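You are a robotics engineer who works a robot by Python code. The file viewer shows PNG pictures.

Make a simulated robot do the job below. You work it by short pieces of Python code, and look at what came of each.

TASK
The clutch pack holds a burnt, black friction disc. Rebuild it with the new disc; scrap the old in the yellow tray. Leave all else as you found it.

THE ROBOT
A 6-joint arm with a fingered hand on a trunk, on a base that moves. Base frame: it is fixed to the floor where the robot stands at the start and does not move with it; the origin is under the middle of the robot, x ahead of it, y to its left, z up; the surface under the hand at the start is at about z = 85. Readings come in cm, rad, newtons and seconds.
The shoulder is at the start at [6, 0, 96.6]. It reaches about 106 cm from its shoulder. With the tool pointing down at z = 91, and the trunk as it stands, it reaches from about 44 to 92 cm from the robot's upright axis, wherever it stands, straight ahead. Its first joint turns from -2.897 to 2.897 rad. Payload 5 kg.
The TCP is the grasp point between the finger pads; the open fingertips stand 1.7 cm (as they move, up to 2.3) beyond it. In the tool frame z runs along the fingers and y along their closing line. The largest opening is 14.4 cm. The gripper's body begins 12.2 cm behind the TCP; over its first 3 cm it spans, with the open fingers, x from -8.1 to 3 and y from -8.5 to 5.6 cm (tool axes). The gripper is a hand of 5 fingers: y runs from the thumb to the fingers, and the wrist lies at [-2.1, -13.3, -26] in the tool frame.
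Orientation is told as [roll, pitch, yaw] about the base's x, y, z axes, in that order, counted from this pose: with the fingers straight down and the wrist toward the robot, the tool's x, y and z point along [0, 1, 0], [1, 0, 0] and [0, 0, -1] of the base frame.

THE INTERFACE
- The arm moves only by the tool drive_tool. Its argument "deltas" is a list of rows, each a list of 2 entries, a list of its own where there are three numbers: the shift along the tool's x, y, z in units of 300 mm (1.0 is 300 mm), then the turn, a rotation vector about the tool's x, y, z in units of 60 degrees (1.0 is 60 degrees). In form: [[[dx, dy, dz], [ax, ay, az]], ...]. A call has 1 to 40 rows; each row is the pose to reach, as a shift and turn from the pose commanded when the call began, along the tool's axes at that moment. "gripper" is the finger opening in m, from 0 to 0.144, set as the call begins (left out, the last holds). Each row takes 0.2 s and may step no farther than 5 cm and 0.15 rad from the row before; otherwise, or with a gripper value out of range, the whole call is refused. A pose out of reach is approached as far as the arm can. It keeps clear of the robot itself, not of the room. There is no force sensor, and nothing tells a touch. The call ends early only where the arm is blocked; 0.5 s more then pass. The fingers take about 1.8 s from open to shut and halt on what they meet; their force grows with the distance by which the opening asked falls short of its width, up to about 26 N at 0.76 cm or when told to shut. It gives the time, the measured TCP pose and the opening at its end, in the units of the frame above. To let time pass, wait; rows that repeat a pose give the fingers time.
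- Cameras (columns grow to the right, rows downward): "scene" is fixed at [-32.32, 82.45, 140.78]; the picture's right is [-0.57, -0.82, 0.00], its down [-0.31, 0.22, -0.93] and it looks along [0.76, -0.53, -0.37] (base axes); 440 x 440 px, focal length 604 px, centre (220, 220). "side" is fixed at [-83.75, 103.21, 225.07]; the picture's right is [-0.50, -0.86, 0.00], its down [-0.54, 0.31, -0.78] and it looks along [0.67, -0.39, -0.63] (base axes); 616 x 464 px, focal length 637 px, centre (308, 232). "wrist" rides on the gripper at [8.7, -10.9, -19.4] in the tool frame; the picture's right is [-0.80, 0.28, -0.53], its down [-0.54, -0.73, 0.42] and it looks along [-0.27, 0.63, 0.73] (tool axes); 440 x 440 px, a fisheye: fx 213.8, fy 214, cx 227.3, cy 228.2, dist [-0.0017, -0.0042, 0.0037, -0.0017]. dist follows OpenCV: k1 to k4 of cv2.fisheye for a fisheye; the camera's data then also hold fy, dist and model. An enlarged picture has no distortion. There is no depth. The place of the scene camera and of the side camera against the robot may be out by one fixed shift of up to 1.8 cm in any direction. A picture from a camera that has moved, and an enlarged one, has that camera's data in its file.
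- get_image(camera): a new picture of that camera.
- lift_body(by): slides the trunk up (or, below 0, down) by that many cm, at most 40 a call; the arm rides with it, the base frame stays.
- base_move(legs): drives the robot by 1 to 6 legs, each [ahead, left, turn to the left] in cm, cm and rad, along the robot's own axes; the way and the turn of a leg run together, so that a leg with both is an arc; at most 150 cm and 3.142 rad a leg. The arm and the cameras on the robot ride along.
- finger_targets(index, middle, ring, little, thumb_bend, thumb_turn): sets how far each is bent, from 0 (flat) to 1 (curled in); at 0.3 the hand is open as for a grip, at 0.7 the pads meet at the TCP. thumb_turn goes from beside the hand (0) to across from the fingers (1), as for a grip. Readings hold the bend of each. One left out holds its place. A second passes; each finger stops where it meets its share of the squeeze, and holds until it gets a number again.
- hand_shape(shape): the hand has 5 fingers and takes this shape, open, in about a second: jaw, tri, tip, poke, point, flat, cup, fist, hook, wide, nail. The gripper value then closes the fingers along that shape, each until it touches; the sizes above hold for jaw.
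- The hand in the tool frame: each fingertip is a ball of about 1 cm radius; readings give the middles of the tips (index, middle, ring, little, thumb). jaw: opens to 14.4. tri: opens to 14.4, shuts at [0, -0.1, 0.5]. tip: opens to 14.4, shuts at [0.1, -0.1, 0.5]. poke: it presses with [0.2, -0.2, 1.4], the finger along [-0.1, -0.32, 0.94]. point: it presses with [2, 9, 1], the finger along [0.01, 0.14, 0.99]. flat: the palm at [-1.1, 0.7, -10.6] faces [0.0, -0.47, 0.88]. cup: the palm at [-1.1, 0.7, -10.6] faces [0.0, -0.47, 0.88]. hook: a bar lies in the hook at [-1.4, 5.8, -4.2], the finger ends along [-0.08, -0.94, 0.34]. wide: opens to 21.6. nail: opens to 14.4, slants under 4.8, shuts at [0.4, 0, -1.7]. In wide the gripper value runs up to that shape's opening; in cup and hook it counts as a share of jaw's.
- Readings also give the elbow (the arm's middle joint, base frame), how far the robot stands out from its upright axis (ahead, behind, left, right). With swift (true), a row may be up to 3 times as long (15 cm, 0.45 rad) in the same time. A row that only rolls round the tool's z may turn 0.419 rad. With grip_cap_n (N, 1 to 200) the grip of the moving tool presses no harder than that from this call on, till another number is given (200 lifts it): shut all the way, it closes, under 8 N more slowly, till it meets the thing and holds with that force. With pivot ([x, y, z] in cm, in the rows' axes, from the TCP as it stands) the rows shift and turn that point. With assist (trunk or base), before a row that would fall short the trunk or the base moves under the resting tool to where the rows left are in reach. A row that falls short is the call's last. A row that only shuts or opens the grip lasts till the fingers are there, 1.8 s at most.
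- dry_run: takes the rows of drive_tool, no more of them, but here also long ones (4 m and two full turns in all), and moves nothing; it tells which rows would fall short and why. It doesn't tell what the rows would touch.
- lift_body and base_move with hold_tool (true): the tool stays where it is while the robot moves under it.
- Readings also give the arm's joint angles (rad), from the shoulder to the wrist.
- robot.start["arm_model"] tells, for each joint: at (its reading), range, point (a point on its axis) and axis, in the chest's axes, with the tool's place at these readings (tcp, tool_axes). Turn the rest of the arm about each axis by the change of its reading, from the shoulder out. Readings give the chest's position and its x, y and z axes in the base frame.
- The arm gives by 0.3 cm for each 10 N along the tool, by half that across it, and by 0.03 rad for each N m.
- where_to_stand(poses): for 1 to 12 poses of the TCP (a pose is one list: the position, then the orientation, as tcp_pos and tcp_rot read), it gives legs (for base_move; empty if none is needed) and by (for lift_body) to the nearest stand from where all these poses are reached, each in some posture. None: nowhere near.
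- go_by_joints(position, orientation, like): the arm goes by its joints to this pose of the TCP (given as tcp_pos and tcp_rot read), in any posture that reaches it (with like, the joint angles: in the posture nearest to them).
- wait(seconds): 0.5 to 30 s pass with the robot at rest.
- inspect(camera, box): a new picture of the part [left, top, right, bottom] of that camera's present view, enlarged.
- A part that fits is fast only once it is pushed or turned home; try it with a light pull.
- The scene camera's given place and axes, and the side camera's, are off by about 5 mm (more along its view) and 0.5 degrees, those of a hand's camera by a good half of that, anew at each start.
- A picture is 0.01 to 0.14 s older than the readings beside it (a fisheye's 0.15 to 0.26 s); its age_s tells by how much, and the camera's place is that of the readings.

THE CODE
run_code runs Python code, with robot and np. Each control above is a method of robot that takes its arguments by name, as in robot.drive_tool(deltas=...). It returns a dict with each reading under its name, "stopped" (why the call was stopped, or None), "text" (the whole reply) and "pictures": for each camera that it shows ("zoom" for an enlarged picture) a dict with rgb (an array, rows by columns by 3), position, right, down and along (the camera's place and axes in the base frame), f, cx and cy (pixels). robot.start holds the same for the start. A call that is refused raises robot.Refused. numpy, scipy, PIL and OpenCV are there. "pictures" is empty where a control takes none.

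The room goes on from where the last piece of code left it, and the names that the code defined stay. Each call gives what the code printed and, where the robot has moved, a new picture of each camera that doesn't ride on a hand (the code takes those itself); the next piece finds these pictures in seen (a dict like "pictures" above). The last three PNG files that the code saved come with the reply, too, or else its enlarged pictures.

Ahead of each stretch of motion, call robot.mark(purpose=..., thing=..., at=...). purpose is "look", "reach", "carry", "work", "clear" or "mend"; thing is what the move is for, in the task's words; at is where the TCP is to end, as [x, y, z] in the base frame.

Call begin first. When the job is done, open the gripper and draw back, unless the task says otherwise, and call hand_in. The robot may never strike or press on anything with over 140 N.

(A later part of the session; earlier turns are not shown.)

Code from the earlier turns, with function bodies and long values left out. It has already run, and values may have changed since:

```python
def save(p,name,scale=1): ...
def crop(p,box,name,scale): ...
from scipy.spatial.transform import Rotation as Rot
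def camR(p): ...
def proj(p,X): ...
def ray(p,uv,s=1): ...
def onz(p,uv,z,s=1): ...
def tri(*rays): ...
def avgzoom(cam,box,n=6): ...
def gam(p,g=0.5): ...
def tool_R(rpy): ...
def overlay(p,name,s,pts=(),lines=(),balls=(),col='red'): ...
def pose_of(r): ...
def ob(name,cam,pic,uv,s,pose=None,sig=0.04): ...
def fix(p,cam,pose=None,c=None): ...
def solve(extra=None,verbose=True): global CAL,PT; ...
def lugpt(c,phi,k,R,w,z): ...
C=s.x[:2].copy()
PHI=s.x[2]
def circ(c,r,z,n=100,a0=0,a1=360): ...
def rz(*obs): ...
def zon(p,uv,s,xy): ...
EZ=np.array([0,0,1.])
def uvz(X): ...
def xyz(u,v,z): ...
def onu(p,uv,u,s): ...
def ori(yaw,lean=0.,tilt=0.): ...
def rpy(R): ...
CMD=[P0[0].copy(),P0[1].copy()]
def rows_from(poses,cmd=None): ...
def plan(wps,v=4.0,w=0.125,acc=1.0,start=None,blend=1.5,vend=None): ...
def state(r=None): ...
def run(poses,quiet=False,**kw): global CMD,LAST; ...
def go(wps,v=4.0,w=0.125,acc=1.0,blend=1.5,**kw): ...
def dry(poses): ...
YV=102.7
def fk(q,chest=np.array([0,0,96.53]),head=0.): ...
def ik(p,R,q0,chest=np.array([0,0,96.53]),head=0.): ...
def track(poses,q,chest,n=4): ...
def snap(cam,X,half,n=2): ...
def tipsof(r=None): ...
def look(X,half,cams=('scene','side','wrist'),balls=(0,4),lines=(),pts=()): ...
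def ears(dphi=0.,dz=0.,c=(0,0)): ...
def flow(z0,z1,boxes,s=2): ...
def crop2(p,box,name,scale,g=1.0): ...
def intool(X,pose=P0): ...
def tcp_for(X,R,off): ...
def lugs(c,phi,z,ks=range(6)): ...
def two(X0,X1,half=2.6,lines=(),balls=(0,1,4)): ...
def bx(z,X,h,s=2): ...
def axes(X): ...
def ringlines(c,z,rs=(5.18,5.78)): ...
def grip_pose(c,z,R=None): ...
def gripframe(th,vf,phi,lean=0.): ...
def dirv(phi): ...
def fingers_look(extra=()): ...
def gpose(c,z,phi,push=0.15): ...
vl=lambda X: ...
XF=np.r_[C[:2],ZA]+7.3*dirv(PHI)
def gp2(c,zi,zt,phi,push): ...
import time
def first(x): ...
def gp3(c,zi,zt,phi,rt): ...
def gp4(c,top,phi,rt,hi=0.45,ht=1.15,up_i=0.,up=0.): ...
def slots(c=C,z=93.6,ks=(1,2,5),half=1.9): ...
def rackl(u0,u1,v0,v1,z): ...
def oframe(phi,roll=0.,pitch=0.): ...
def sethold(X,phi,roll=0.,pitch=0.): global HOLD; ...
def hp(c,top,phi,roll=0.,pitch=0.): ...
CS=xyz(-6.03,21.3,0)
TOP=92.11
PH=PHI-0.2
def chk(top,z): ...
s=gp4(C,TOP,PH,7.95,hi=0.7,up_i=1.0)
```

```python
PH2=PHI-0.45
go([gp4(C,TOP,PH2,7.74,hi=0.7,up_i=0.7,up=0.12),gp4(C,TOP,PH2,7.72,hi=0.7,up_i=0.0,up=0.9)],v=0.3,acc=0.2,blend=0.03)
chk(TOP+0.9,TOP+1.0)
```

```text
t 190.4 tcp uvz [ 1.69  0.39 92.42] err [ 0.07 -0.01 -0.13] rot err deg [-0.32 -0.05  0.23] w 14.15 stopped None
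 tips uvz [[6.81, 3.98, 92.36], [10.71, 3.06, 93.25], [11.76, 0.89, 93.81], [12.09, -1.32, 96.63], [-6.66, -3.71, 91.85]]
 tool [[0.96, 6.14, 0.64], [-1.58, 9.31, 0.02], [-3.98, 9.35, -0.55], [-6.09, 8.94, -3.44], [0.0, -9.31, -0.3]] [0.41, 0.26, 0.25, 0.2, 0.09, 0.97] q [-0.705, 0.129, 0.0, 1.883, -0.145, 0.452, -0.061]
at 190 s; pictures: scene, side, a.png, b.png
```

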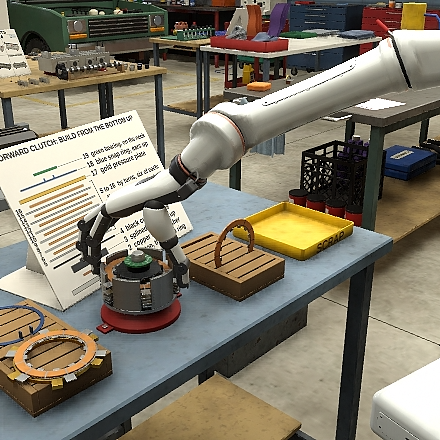

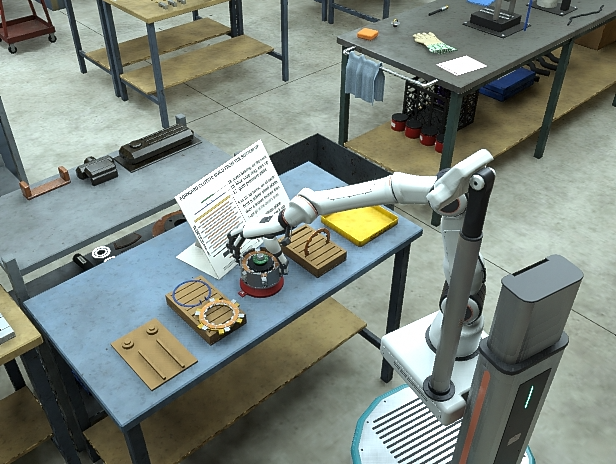

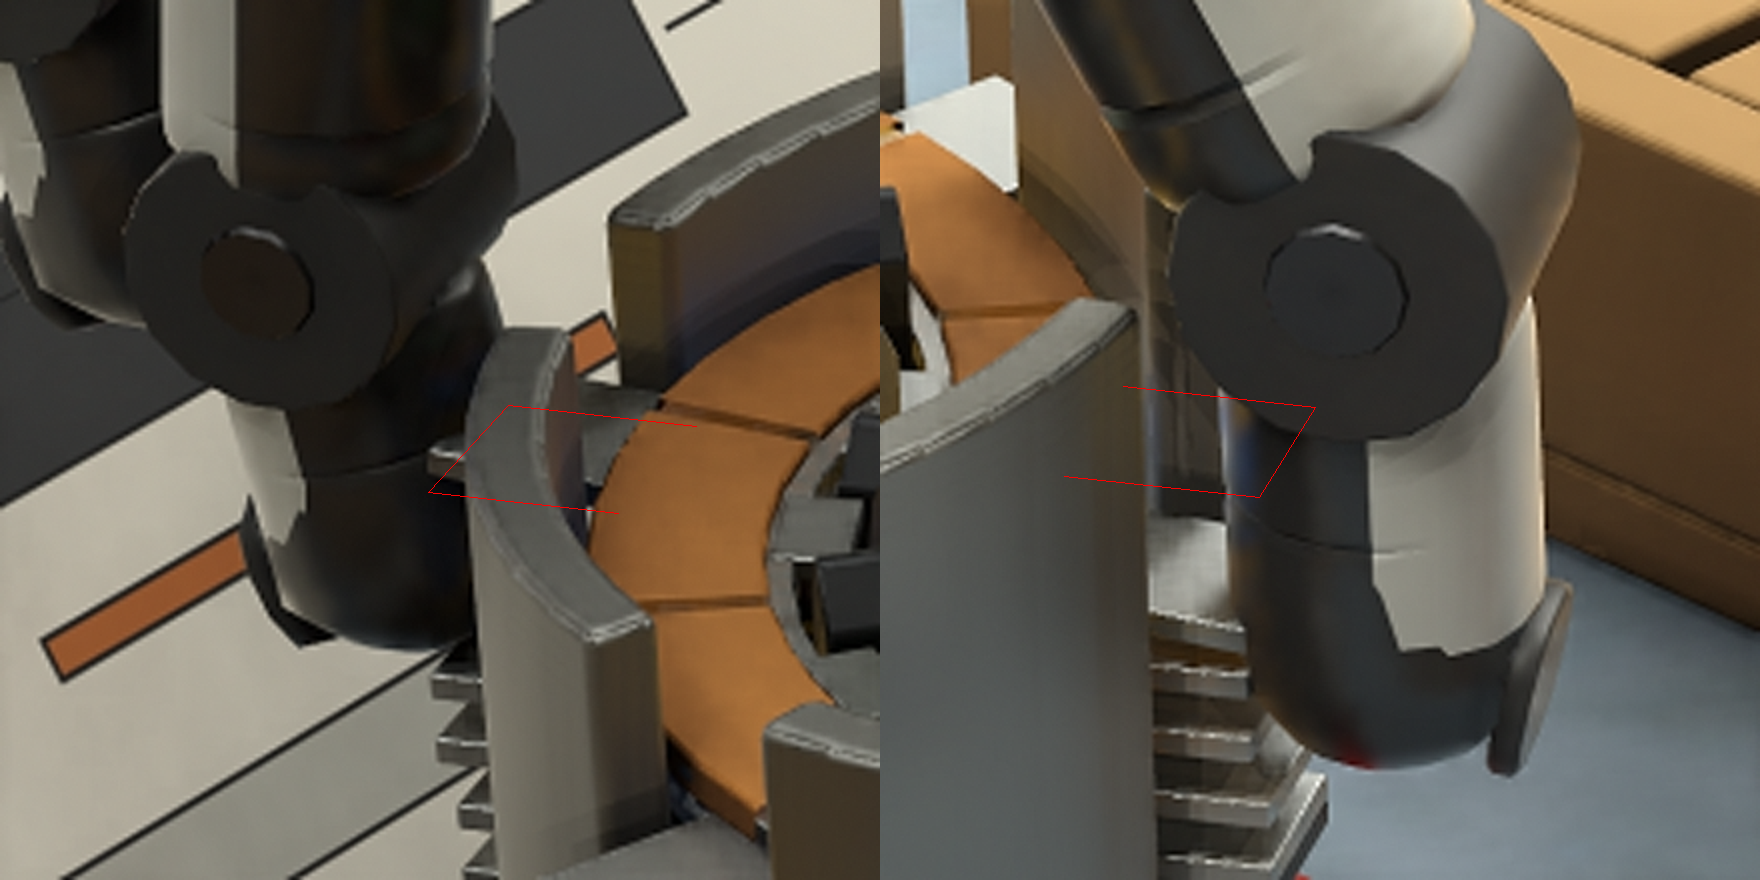

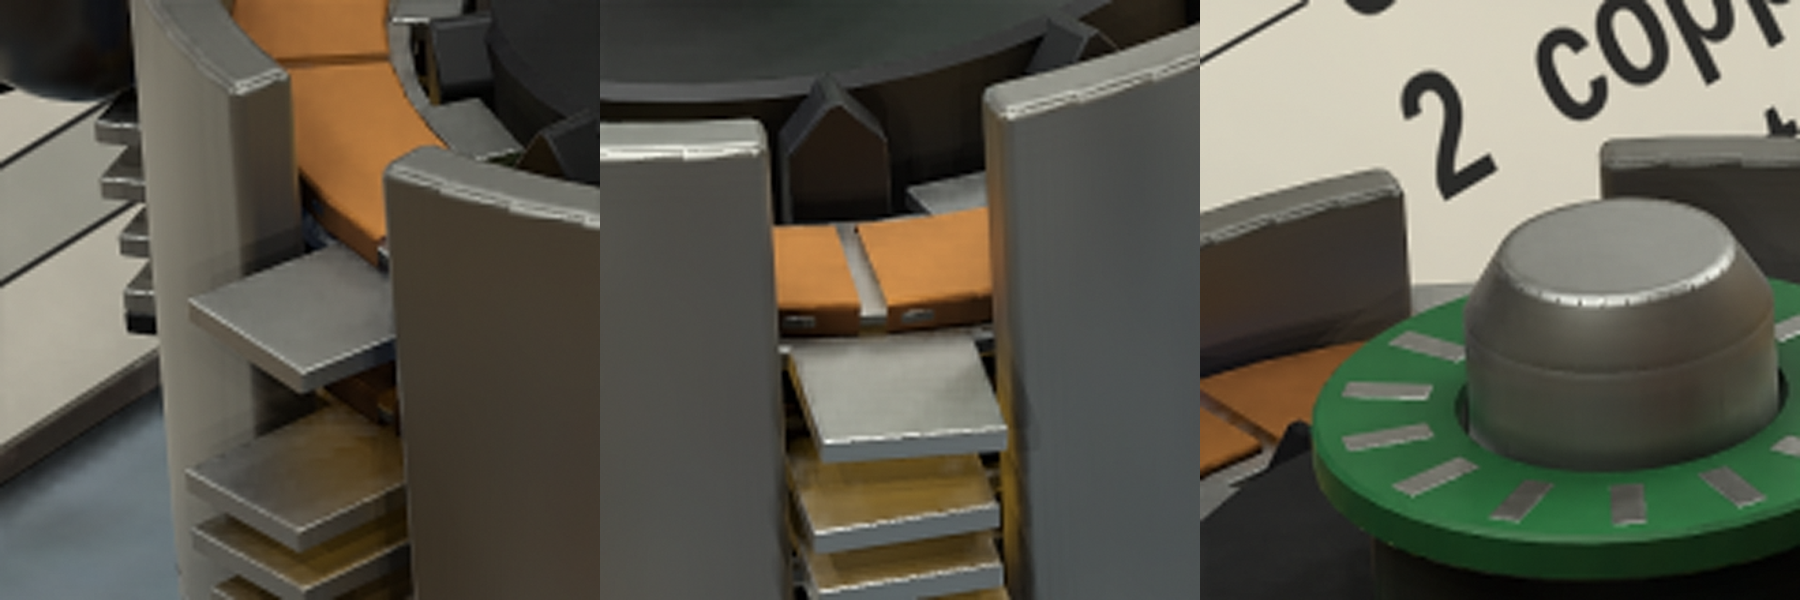

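```python
TH5=np.array([0,-5.6,0.4]); IX5=np.array([0.82,10.1,-0.92])
def gp5(c,top,phi,ri,hi=0.5,ht=0.5,up_i=0.,up_t=0.):
    "index fixed: ri = its tip centre's distance from the axis"
    R,_=gripframe(TH5,IX5,phi); ax=np.cross(dirv(phi),EZ)
    R=Rot.from_rotvec(ax*(ht-hi)/15.4).as_matrix()@R
    p=np.r_[c[:2],top-hi]+ri*dirv(phi)-R@IX5
    o=np.r_[c[:2],top]; Q=Rot.from_rotvec(ax*(up_i-up_t)/14.2).as_matrix()
    return o+Q@(p-o)+(up_i+up_t)/2*EZ,Q@R
robot.mark(purpose='mend',thing='second steel plate with its friction disc',at=[float(x) for x in gp5(C,TOP,PH,7.8)[0]])
run([tuple(CMD)]*4+plan([gp5(C,TOP+0.8,PH,8.6)],v=1.5,acc=0.6),gripper=0.184)
LAST=robot.finger_targets(middle=0.12,ring=0.12,little=0.12,thumb_bend=0.37,thumb_turn=1.0); state()
_=snap('scene',XF,3.0,n=1); time.sleep(1.0)
def leans():
    T=tipsof()
    for i,nm in ((0,'a'),(4,'b')):
        z=snap('scene',T[i]+1.2*EZ,3.5); overlay(gam(z,0.75),nm+'.png',2,balls=[(T[i],1)],lines=[np.array([T[i]-EZ,T[i]+4*EZ])])
leans()
z=snap('scene',xyz(0,0,96),13); save(z,'c.png',2)
```

```text
t 194.2 tcp uvz [-1.26 -1.   92.31] err [ 0.05 -0.04  0.03] rot err deg [-0.35 -0.19 -0.18] w 18.41 stopped None
 tips uvz [[7.42, 4.46, 92.42], [8.56, 2.25, 92.28], [9.75, 0.29, 92.67], [10.63, -1.78, 95.53], [-10.28, -5.52, 94.06]]
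 tool [[0.9, 10.17, -0.96], [-1.59, 10.19, -0.84], [-3.88, 10.32, -1.26], [-6.1, 9.92, -4.11], [0.1, -10.2, -0.9]] [0.23, 0.22, 0.21, 0.12, 0.0, 1.0] q [-0.703, 0.143, 0.0, 1.805, -0.19, 0.731, -0.176]
t 195.5 tcp uvz [-1.25 -0.99 92.32] err [ 0.04 -0.05  0.02] rot err deg [-0.35 -0.19 -0.18] w 17.05 stopped None
 tips uvz [[7.43, 4.47, 92.43], [9.2, 2.67, 91.74], [10.66, 0.29, 92.53], [10.9, -2.54, 95.5], [-8.59, -4.85, 92.79]]
 tool [[0.9, 10.17, -0.96], [-1.51, 10.98, -0.35], [-4.29, 11.13, -1.18], [-6.9, 9.8, -4.06], [-0.09, -8.3, 0.23]] [0.23, 0.2, 0.16, 0.13, 0.13, 1.0] q [-0.703, 0.143, 0.0, 1.805, -0.188, 0.731, -0.178]
at 195 s; pictures: scene, side, a.png, b.png, c.png
```

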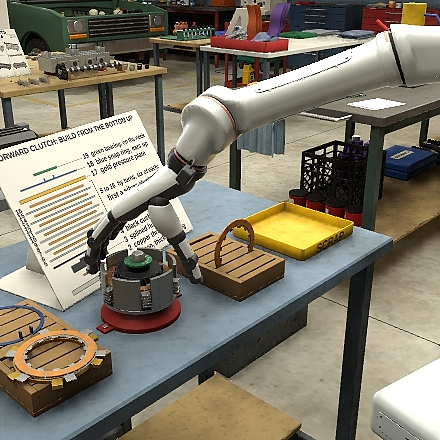

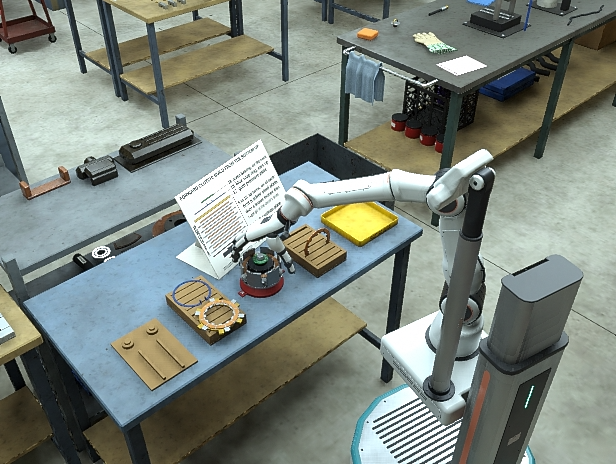

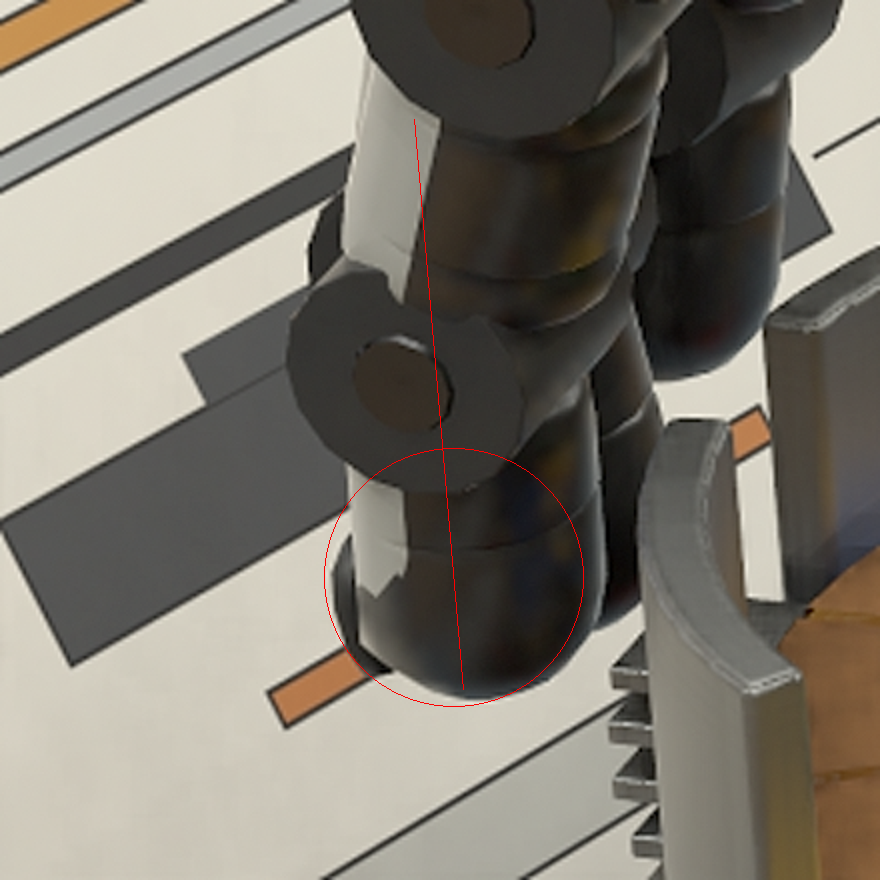

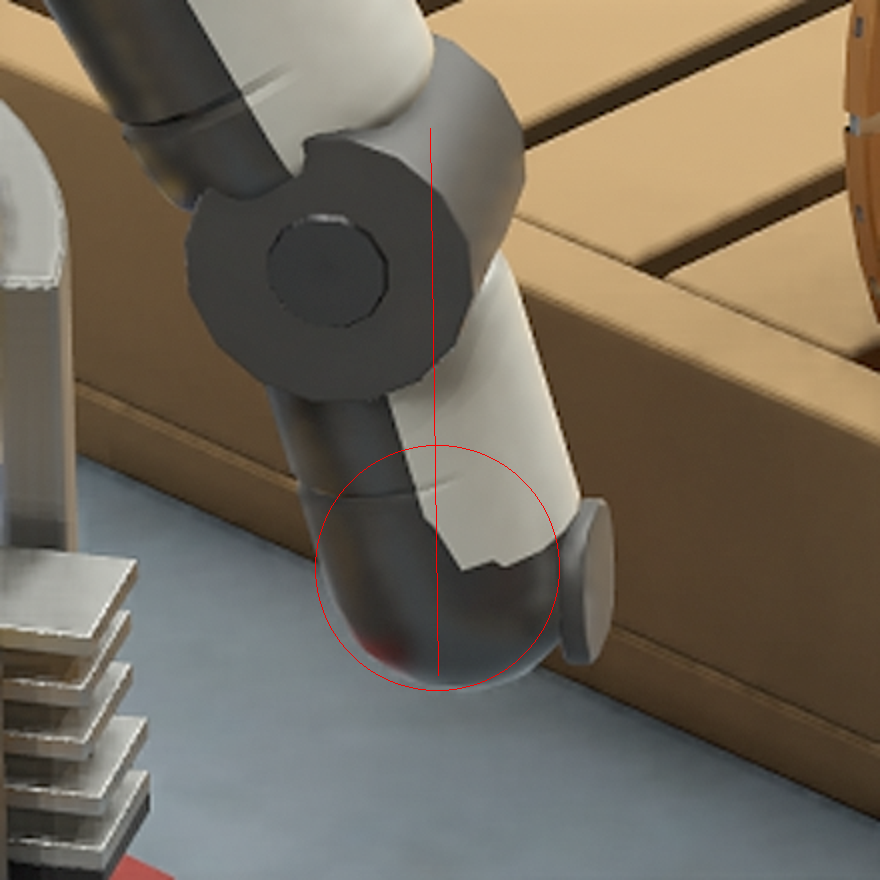

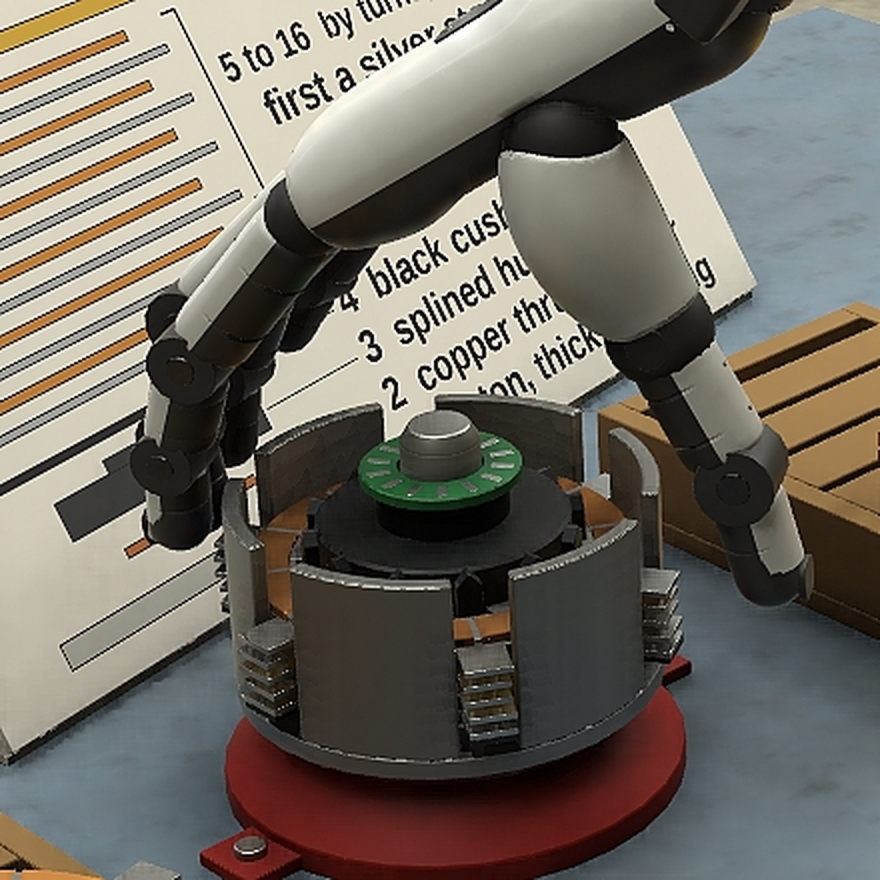

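```python
go([gp5(C,TOP,PH,8.4,hi=0.7,ht=0.6),gp5(C,TOP,PH,7.95,hi=0.7,ht=0.6)],v=0.6,acc=0.4,blend=0.05,quiet=True)
LAST=robot.finger_targets(thumb_bend=0.44); state()
_=snap('scene',XF,3.0,n=1); time.sleep(1.5)
chk(TOP,TOP+0.6)
```

```text
t 198.0 tcp uvz [-1.59 -1.31 91.6 ] err [-0.19 -0.05 -0.19] rot err deg [-0.13 -0.17 -0.14] w 16.87 stopped None
 tips uvz [[7.09, 4.14, 91.62], [10.31, 3.14, 91.18], [10.99, 0.22, 92.13], [10.57, -2.85, 94.72], [-8.87, -4.89, 92.13]]
 tool [[0.9, 10.17, -0.96], [-1.46, 12.61, -0.75], [-4.36, 11.8, -1.63], [-6.9, 9.8, -4.06], [0.13, -8.12, 0.22]] [0.22, 0.12, 0.12, 0.13, 0.14, 1.0] q [-0.702, 0.143, 0.0, 1.824, -0.188, 0.717, -0.173]
at 198 s; pictures: scene, side, a.png, b.png
```

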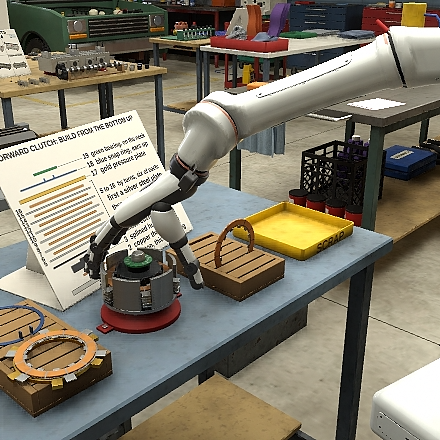

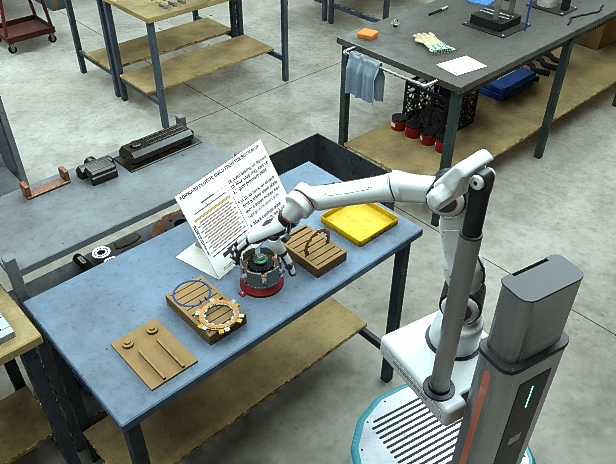

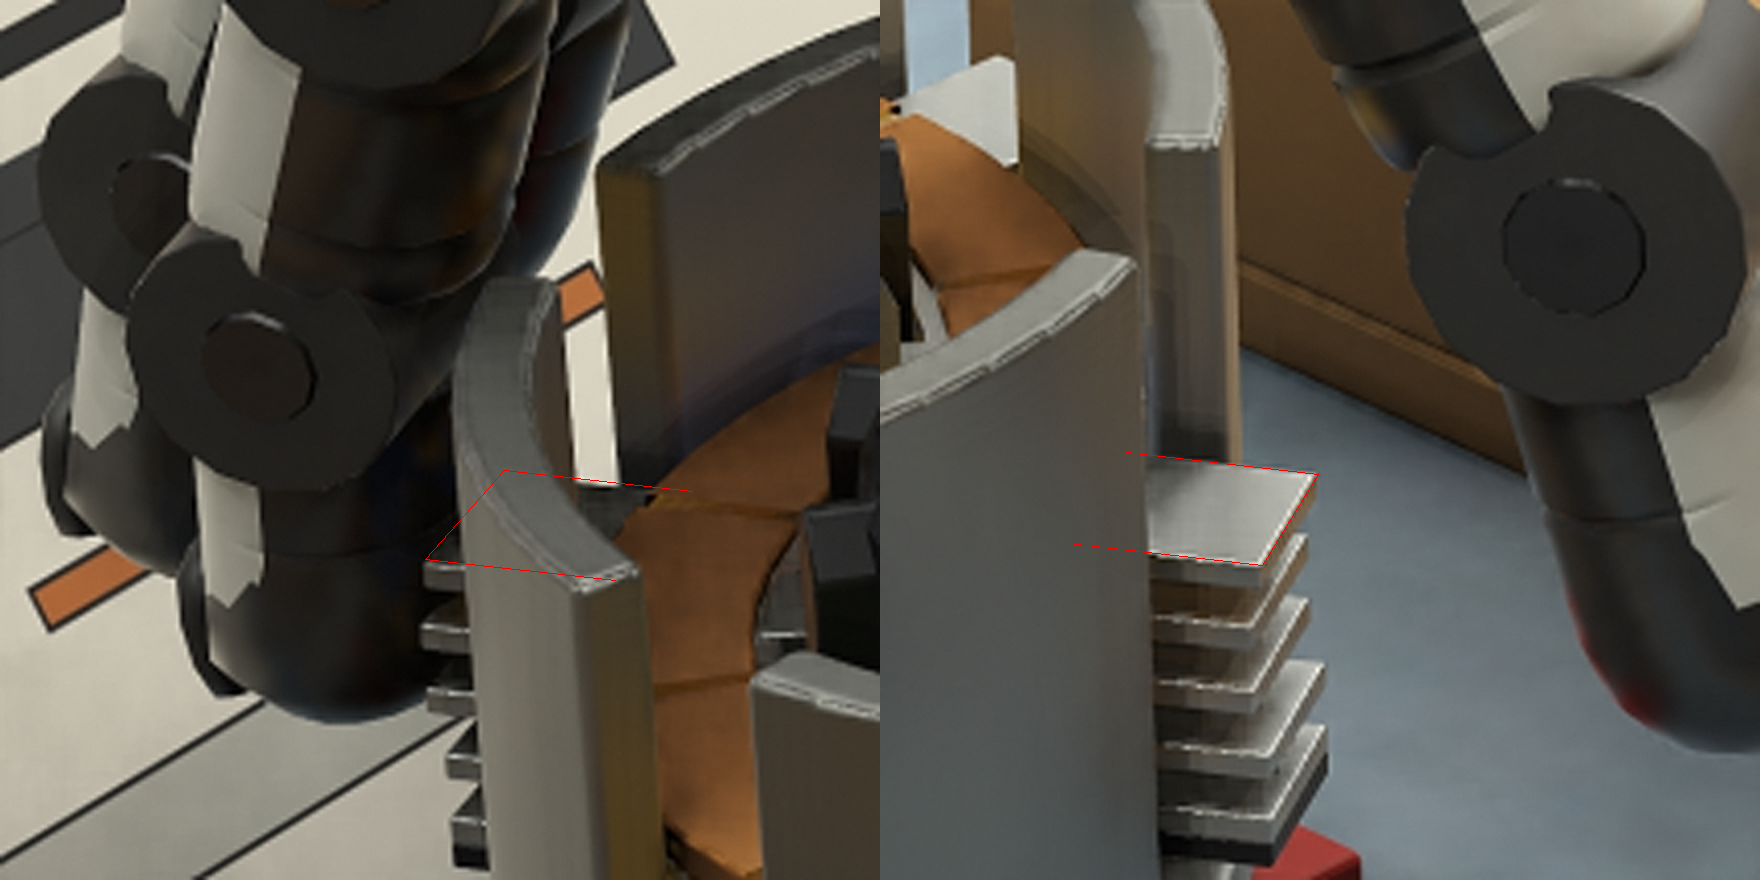

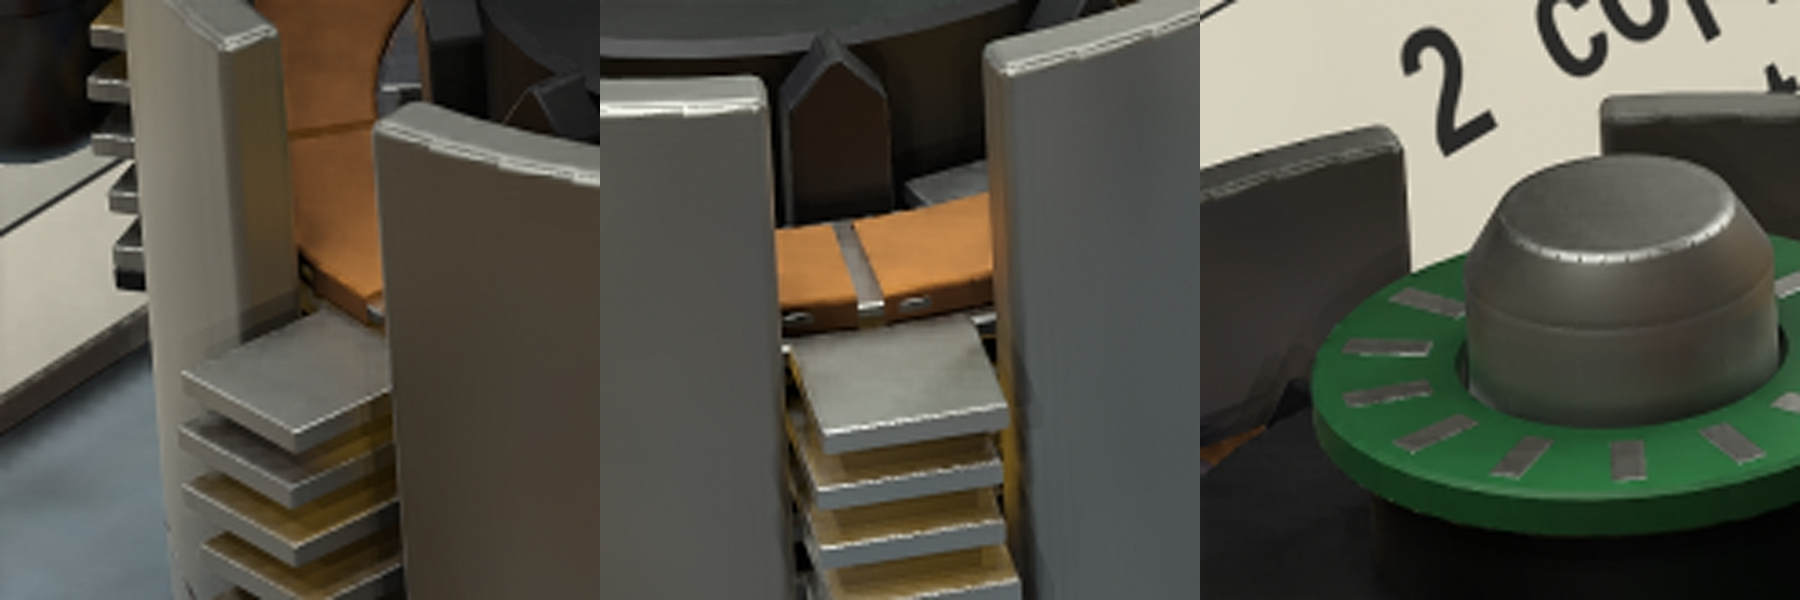

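```python
LAST=robot.finger_targets(thumb_bend=0.44); state()
_=snap('scene',XF,3.0,n=1); time.sleep(1.5)
chk(TOP,TOP+0.6)
```

```text
t 199.3 tcp uvz [-1.59 -1.31 91.6 ] err [-0.19 -0.05 -0.19] rot err deg [-0.13 -0.17 -0.14] w 16.87 stopped None
 tips uvz [[7.09, 4.14, 91.62], [10.31, 3.14, 91.18], [10.99, 0.22, 92.13], [10.57, -2.85, 94.72], [-8.78, -4.98, 92.02]]
 tool [[0.9, 10.17, -0.96], [-1.46, 12.61, -0.75], [-4.36, 11.8, -1.63], [-6.9, 9.8, -4.06], [0.01, -8.07, 0.32]] [0.22, 0.12, 0.12, 0.13, 0.15, 1.0] q [-0.702, 0.143, 0.0, 1.824, -0.188, 0.717, -0.173]
at 199 s; pictures: scene, side, a.png, b.png
```

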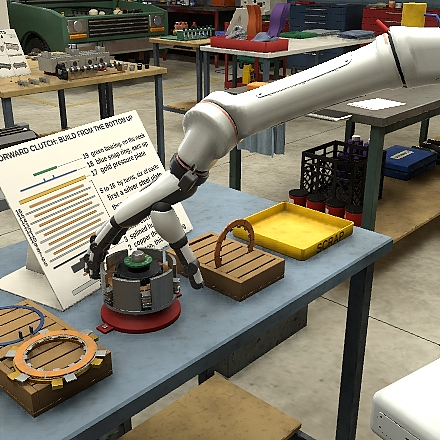

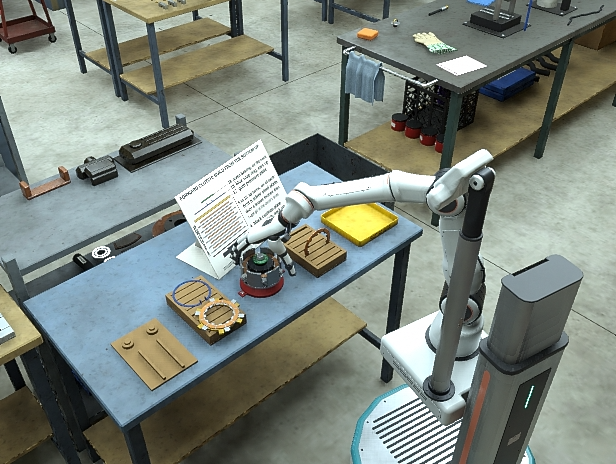

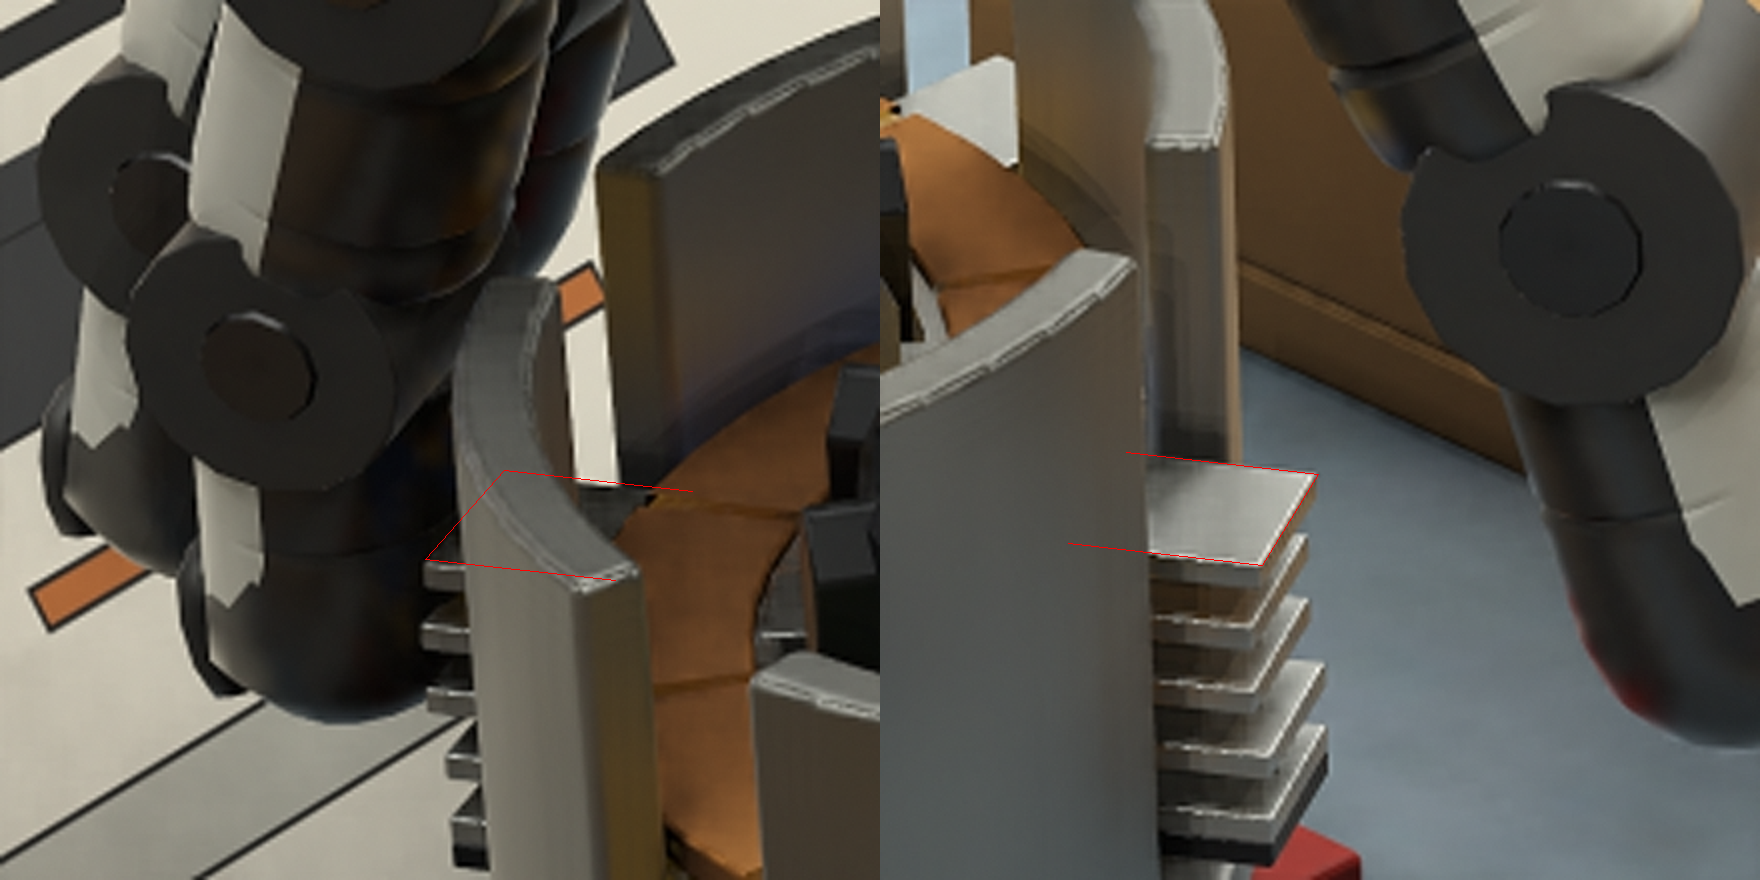

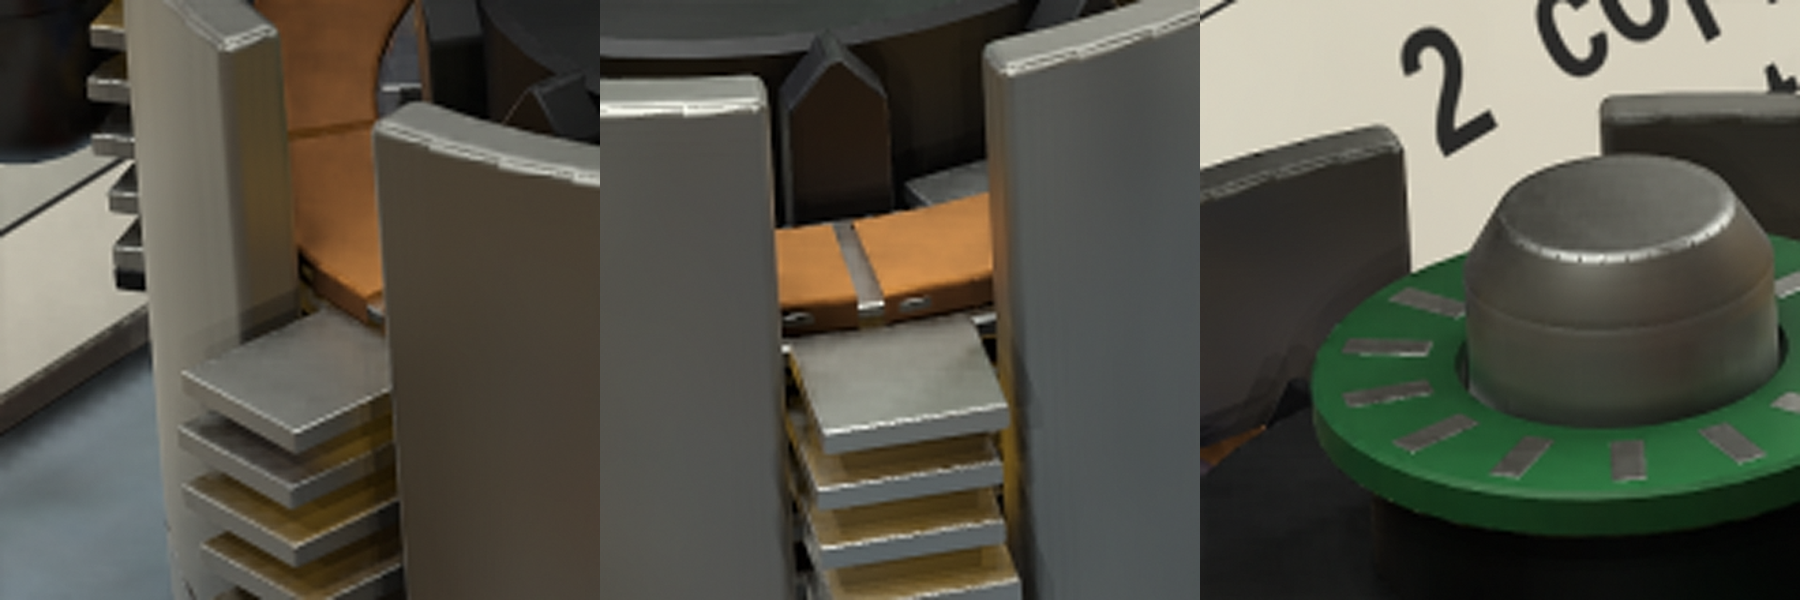

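```python
LAST=robot.finger_targets(thumb_bend=0.52,thumb_turn=1.0); state(); print(LAST['text'])
_=snap('scene',XF,3.0,n=1); time.sleep(1.5)
z=snap('scene',xyz(-3,-2,98),12); save(z,'c.png',2)
chk(TOP,TOP+0.6)
```

```text
t 200.6 tcp uvz [-1.59 -1.31 91.6 ] err [-0.19 -0.05 -0.19] rot err deg [-0.13 -0.17 -0.14] w 16.22 stopped None
 tips uvz [[7.09, 4.14, 91.62], [10.31, 3.14, 91.18], [10.99, 0.22, 92.13], [10.57, -2.85, 94.72], [-8.24, -4.66, 91.97]]
 tool [[0.9, 10.17, -0.96], [-1.46, 12.61, -0.75], [-4.36, 11.8, -1.63], [-6.9, 9.8, -4.06], [0.05, -7.44, 0.31]] [0.22, 0.12, 0.12, 0.13, 0.14, 1.0] q [-0.702, 0.143, 0.0, 1.824, -0.188, 0.717, -0.173]
t: 200.6
tcp_pos: [49.95, 40.05, 91.6]
tcp_rot: [0.003, 0.092, 0.693]
width: 16.22
shape: fingers
bend: [0.22, 0.12, 0.12, 0.13, 0.14, 1.0]
fingertips: [[0.9, 10.17, -0.96], [-1.46, 12.61, -0.75], [-4.36, 11.8, -1.63], [-6.9, 9.8, -4.06], [0.05, -7.44, 0.31]]
joint angles: [-0.702, 0.143, 0.0, 1.824, -0.188, 0.717, -0.173]
elbow: [12.77, 5.73, 130.91]
trunk travel left (down, up): [-37.5, 21.5]
robot x, y, heading: [-0.03, -0.09, 0.003]
stands out: [63.6, 31.9, 49.0, 31.9]
chest position: [0.07, 0.13, 96.6]
chest axes: [[1.0, 0.0, -0.0007], [0.0, 1.0, -0.0014], [0.0007, 0.0014, 1.0]]
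at 201 s; pictures: scene, side, c.png, a.png, b.png
```

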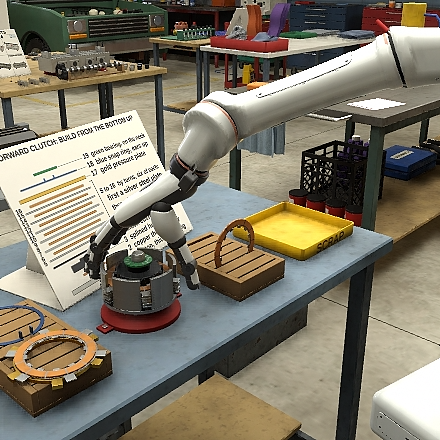

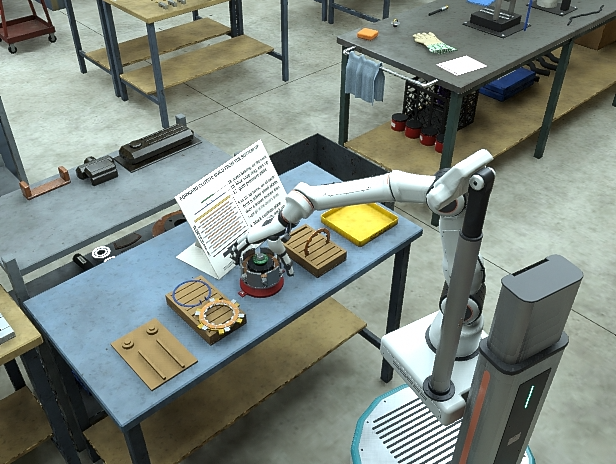

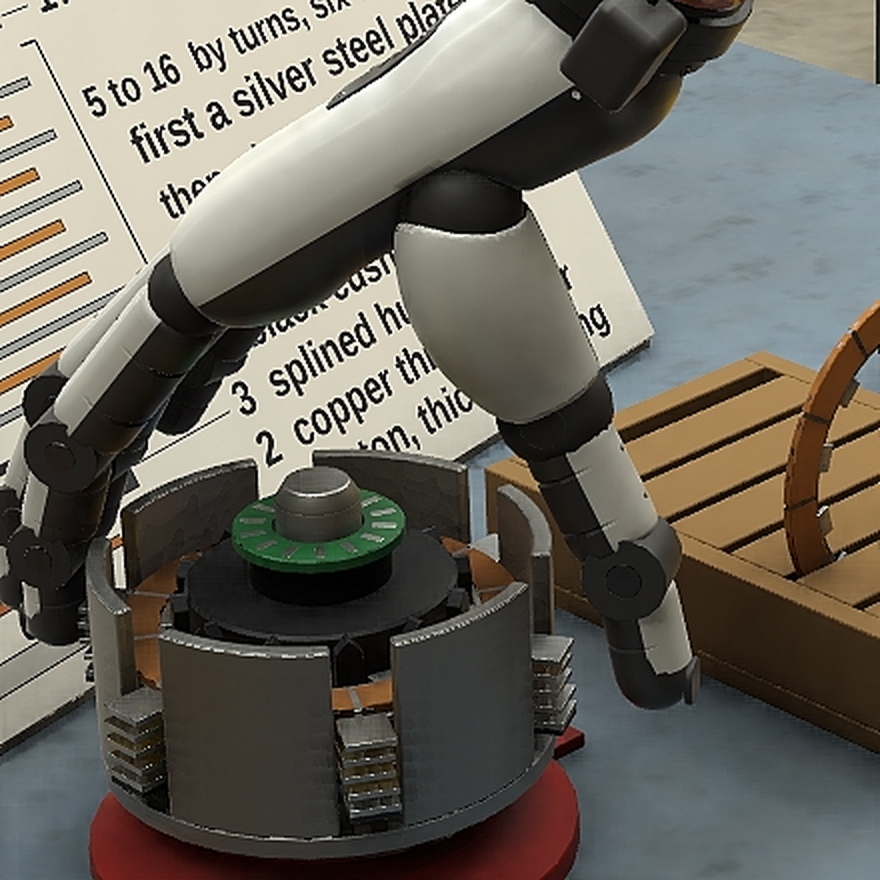

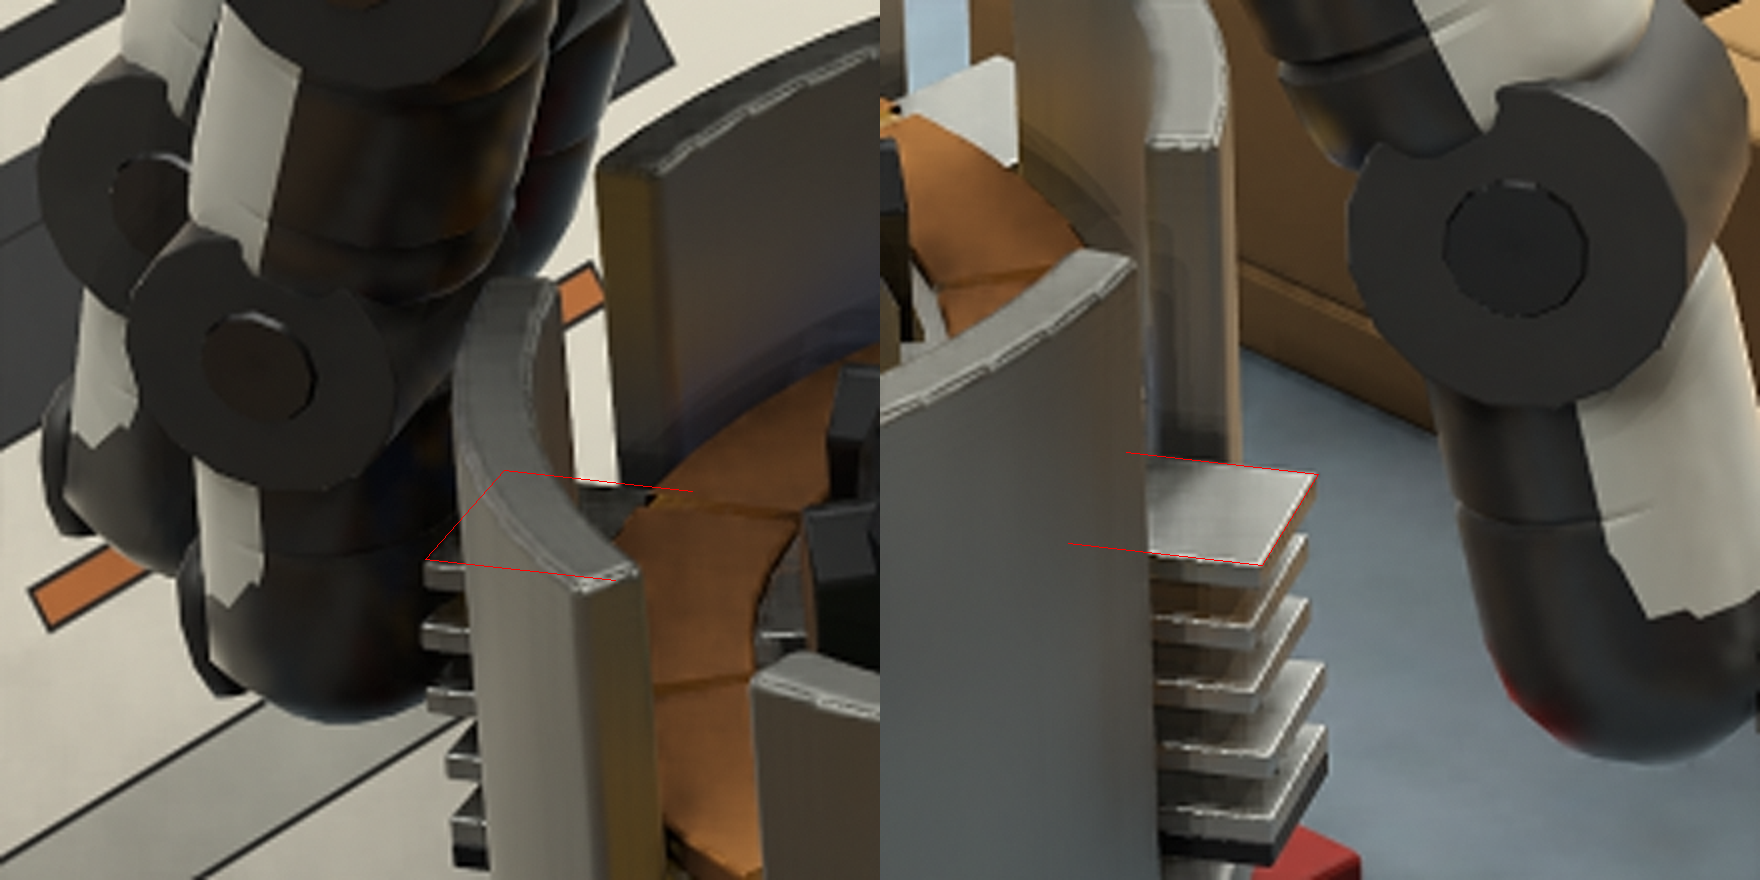

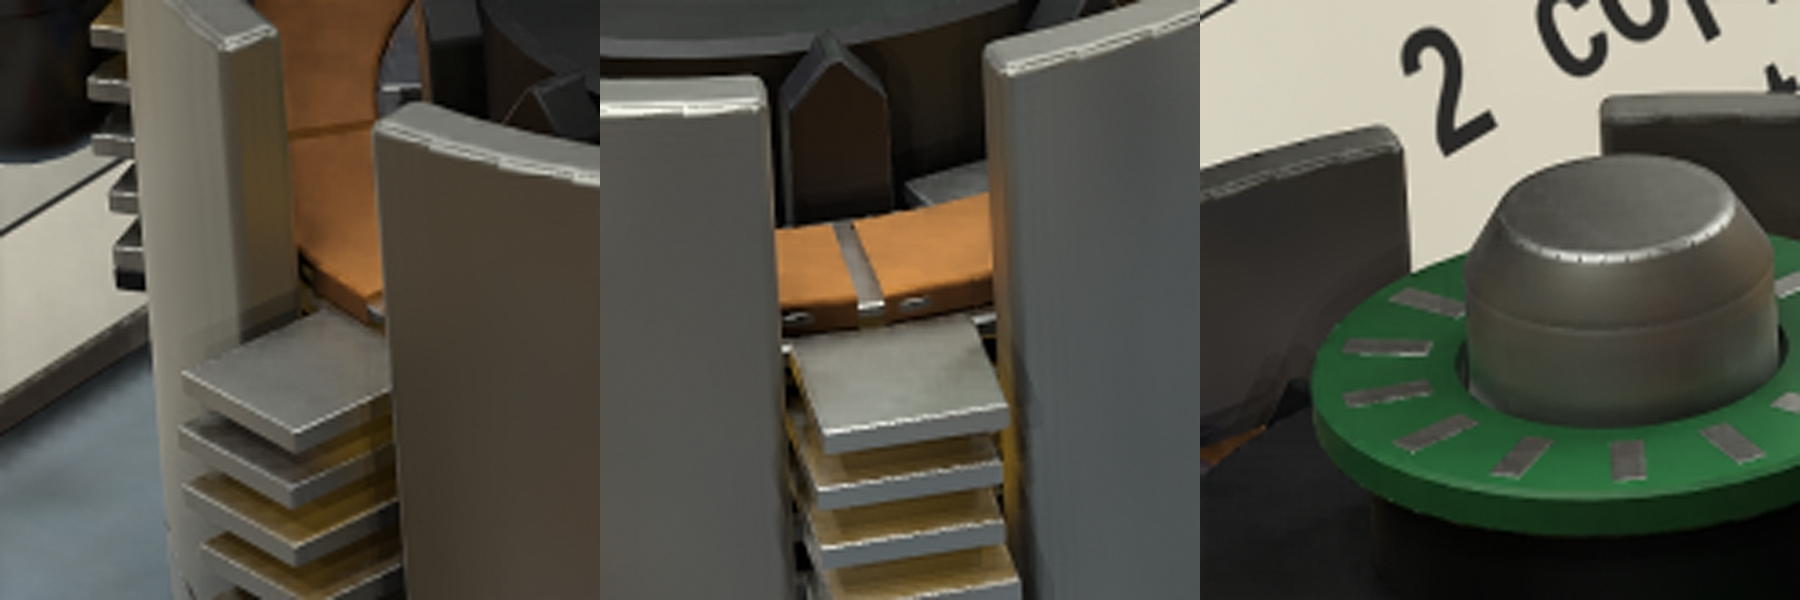

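```python
LAST=robot.finger_targets(thumb_bend=0.565); state()
_=snap('scene',XF,3.0,n=1); time.sleep(1.5)
chk(TOP,TOP+0.6)
```

```text
t 201.7 tcp uvz [-1.59 -1.31 91.6 ] err [-0.19 -0.05 -0.19] rot err deg [-0.13 -0.17 -0.14] w 15.55 stopped None
 tips uvz [[7.09, 4.14, 91.62], [10.31, 3.14, 91.18], [10.99, 0.22, 92.13], [10.57, -2.85, 94.72], [-7.36, -4.73, 91.58]]
 tool [[0.9, 10.17, -0.96], [-1.46, 12.61, -0.75], [-4.36, 11.8, -1.63], [-6.9, 9.8, -4.06], [-0.42, -6.66, 0.63]] [0.22, 0.12, 0.12, 0.13, 0.15, 1.0] q [-0.702, 0.143, 0.0, 1.824, -0.188, 0.717, -0.173]
at 202 s; pictures: scene, side, a.png, b.png
```

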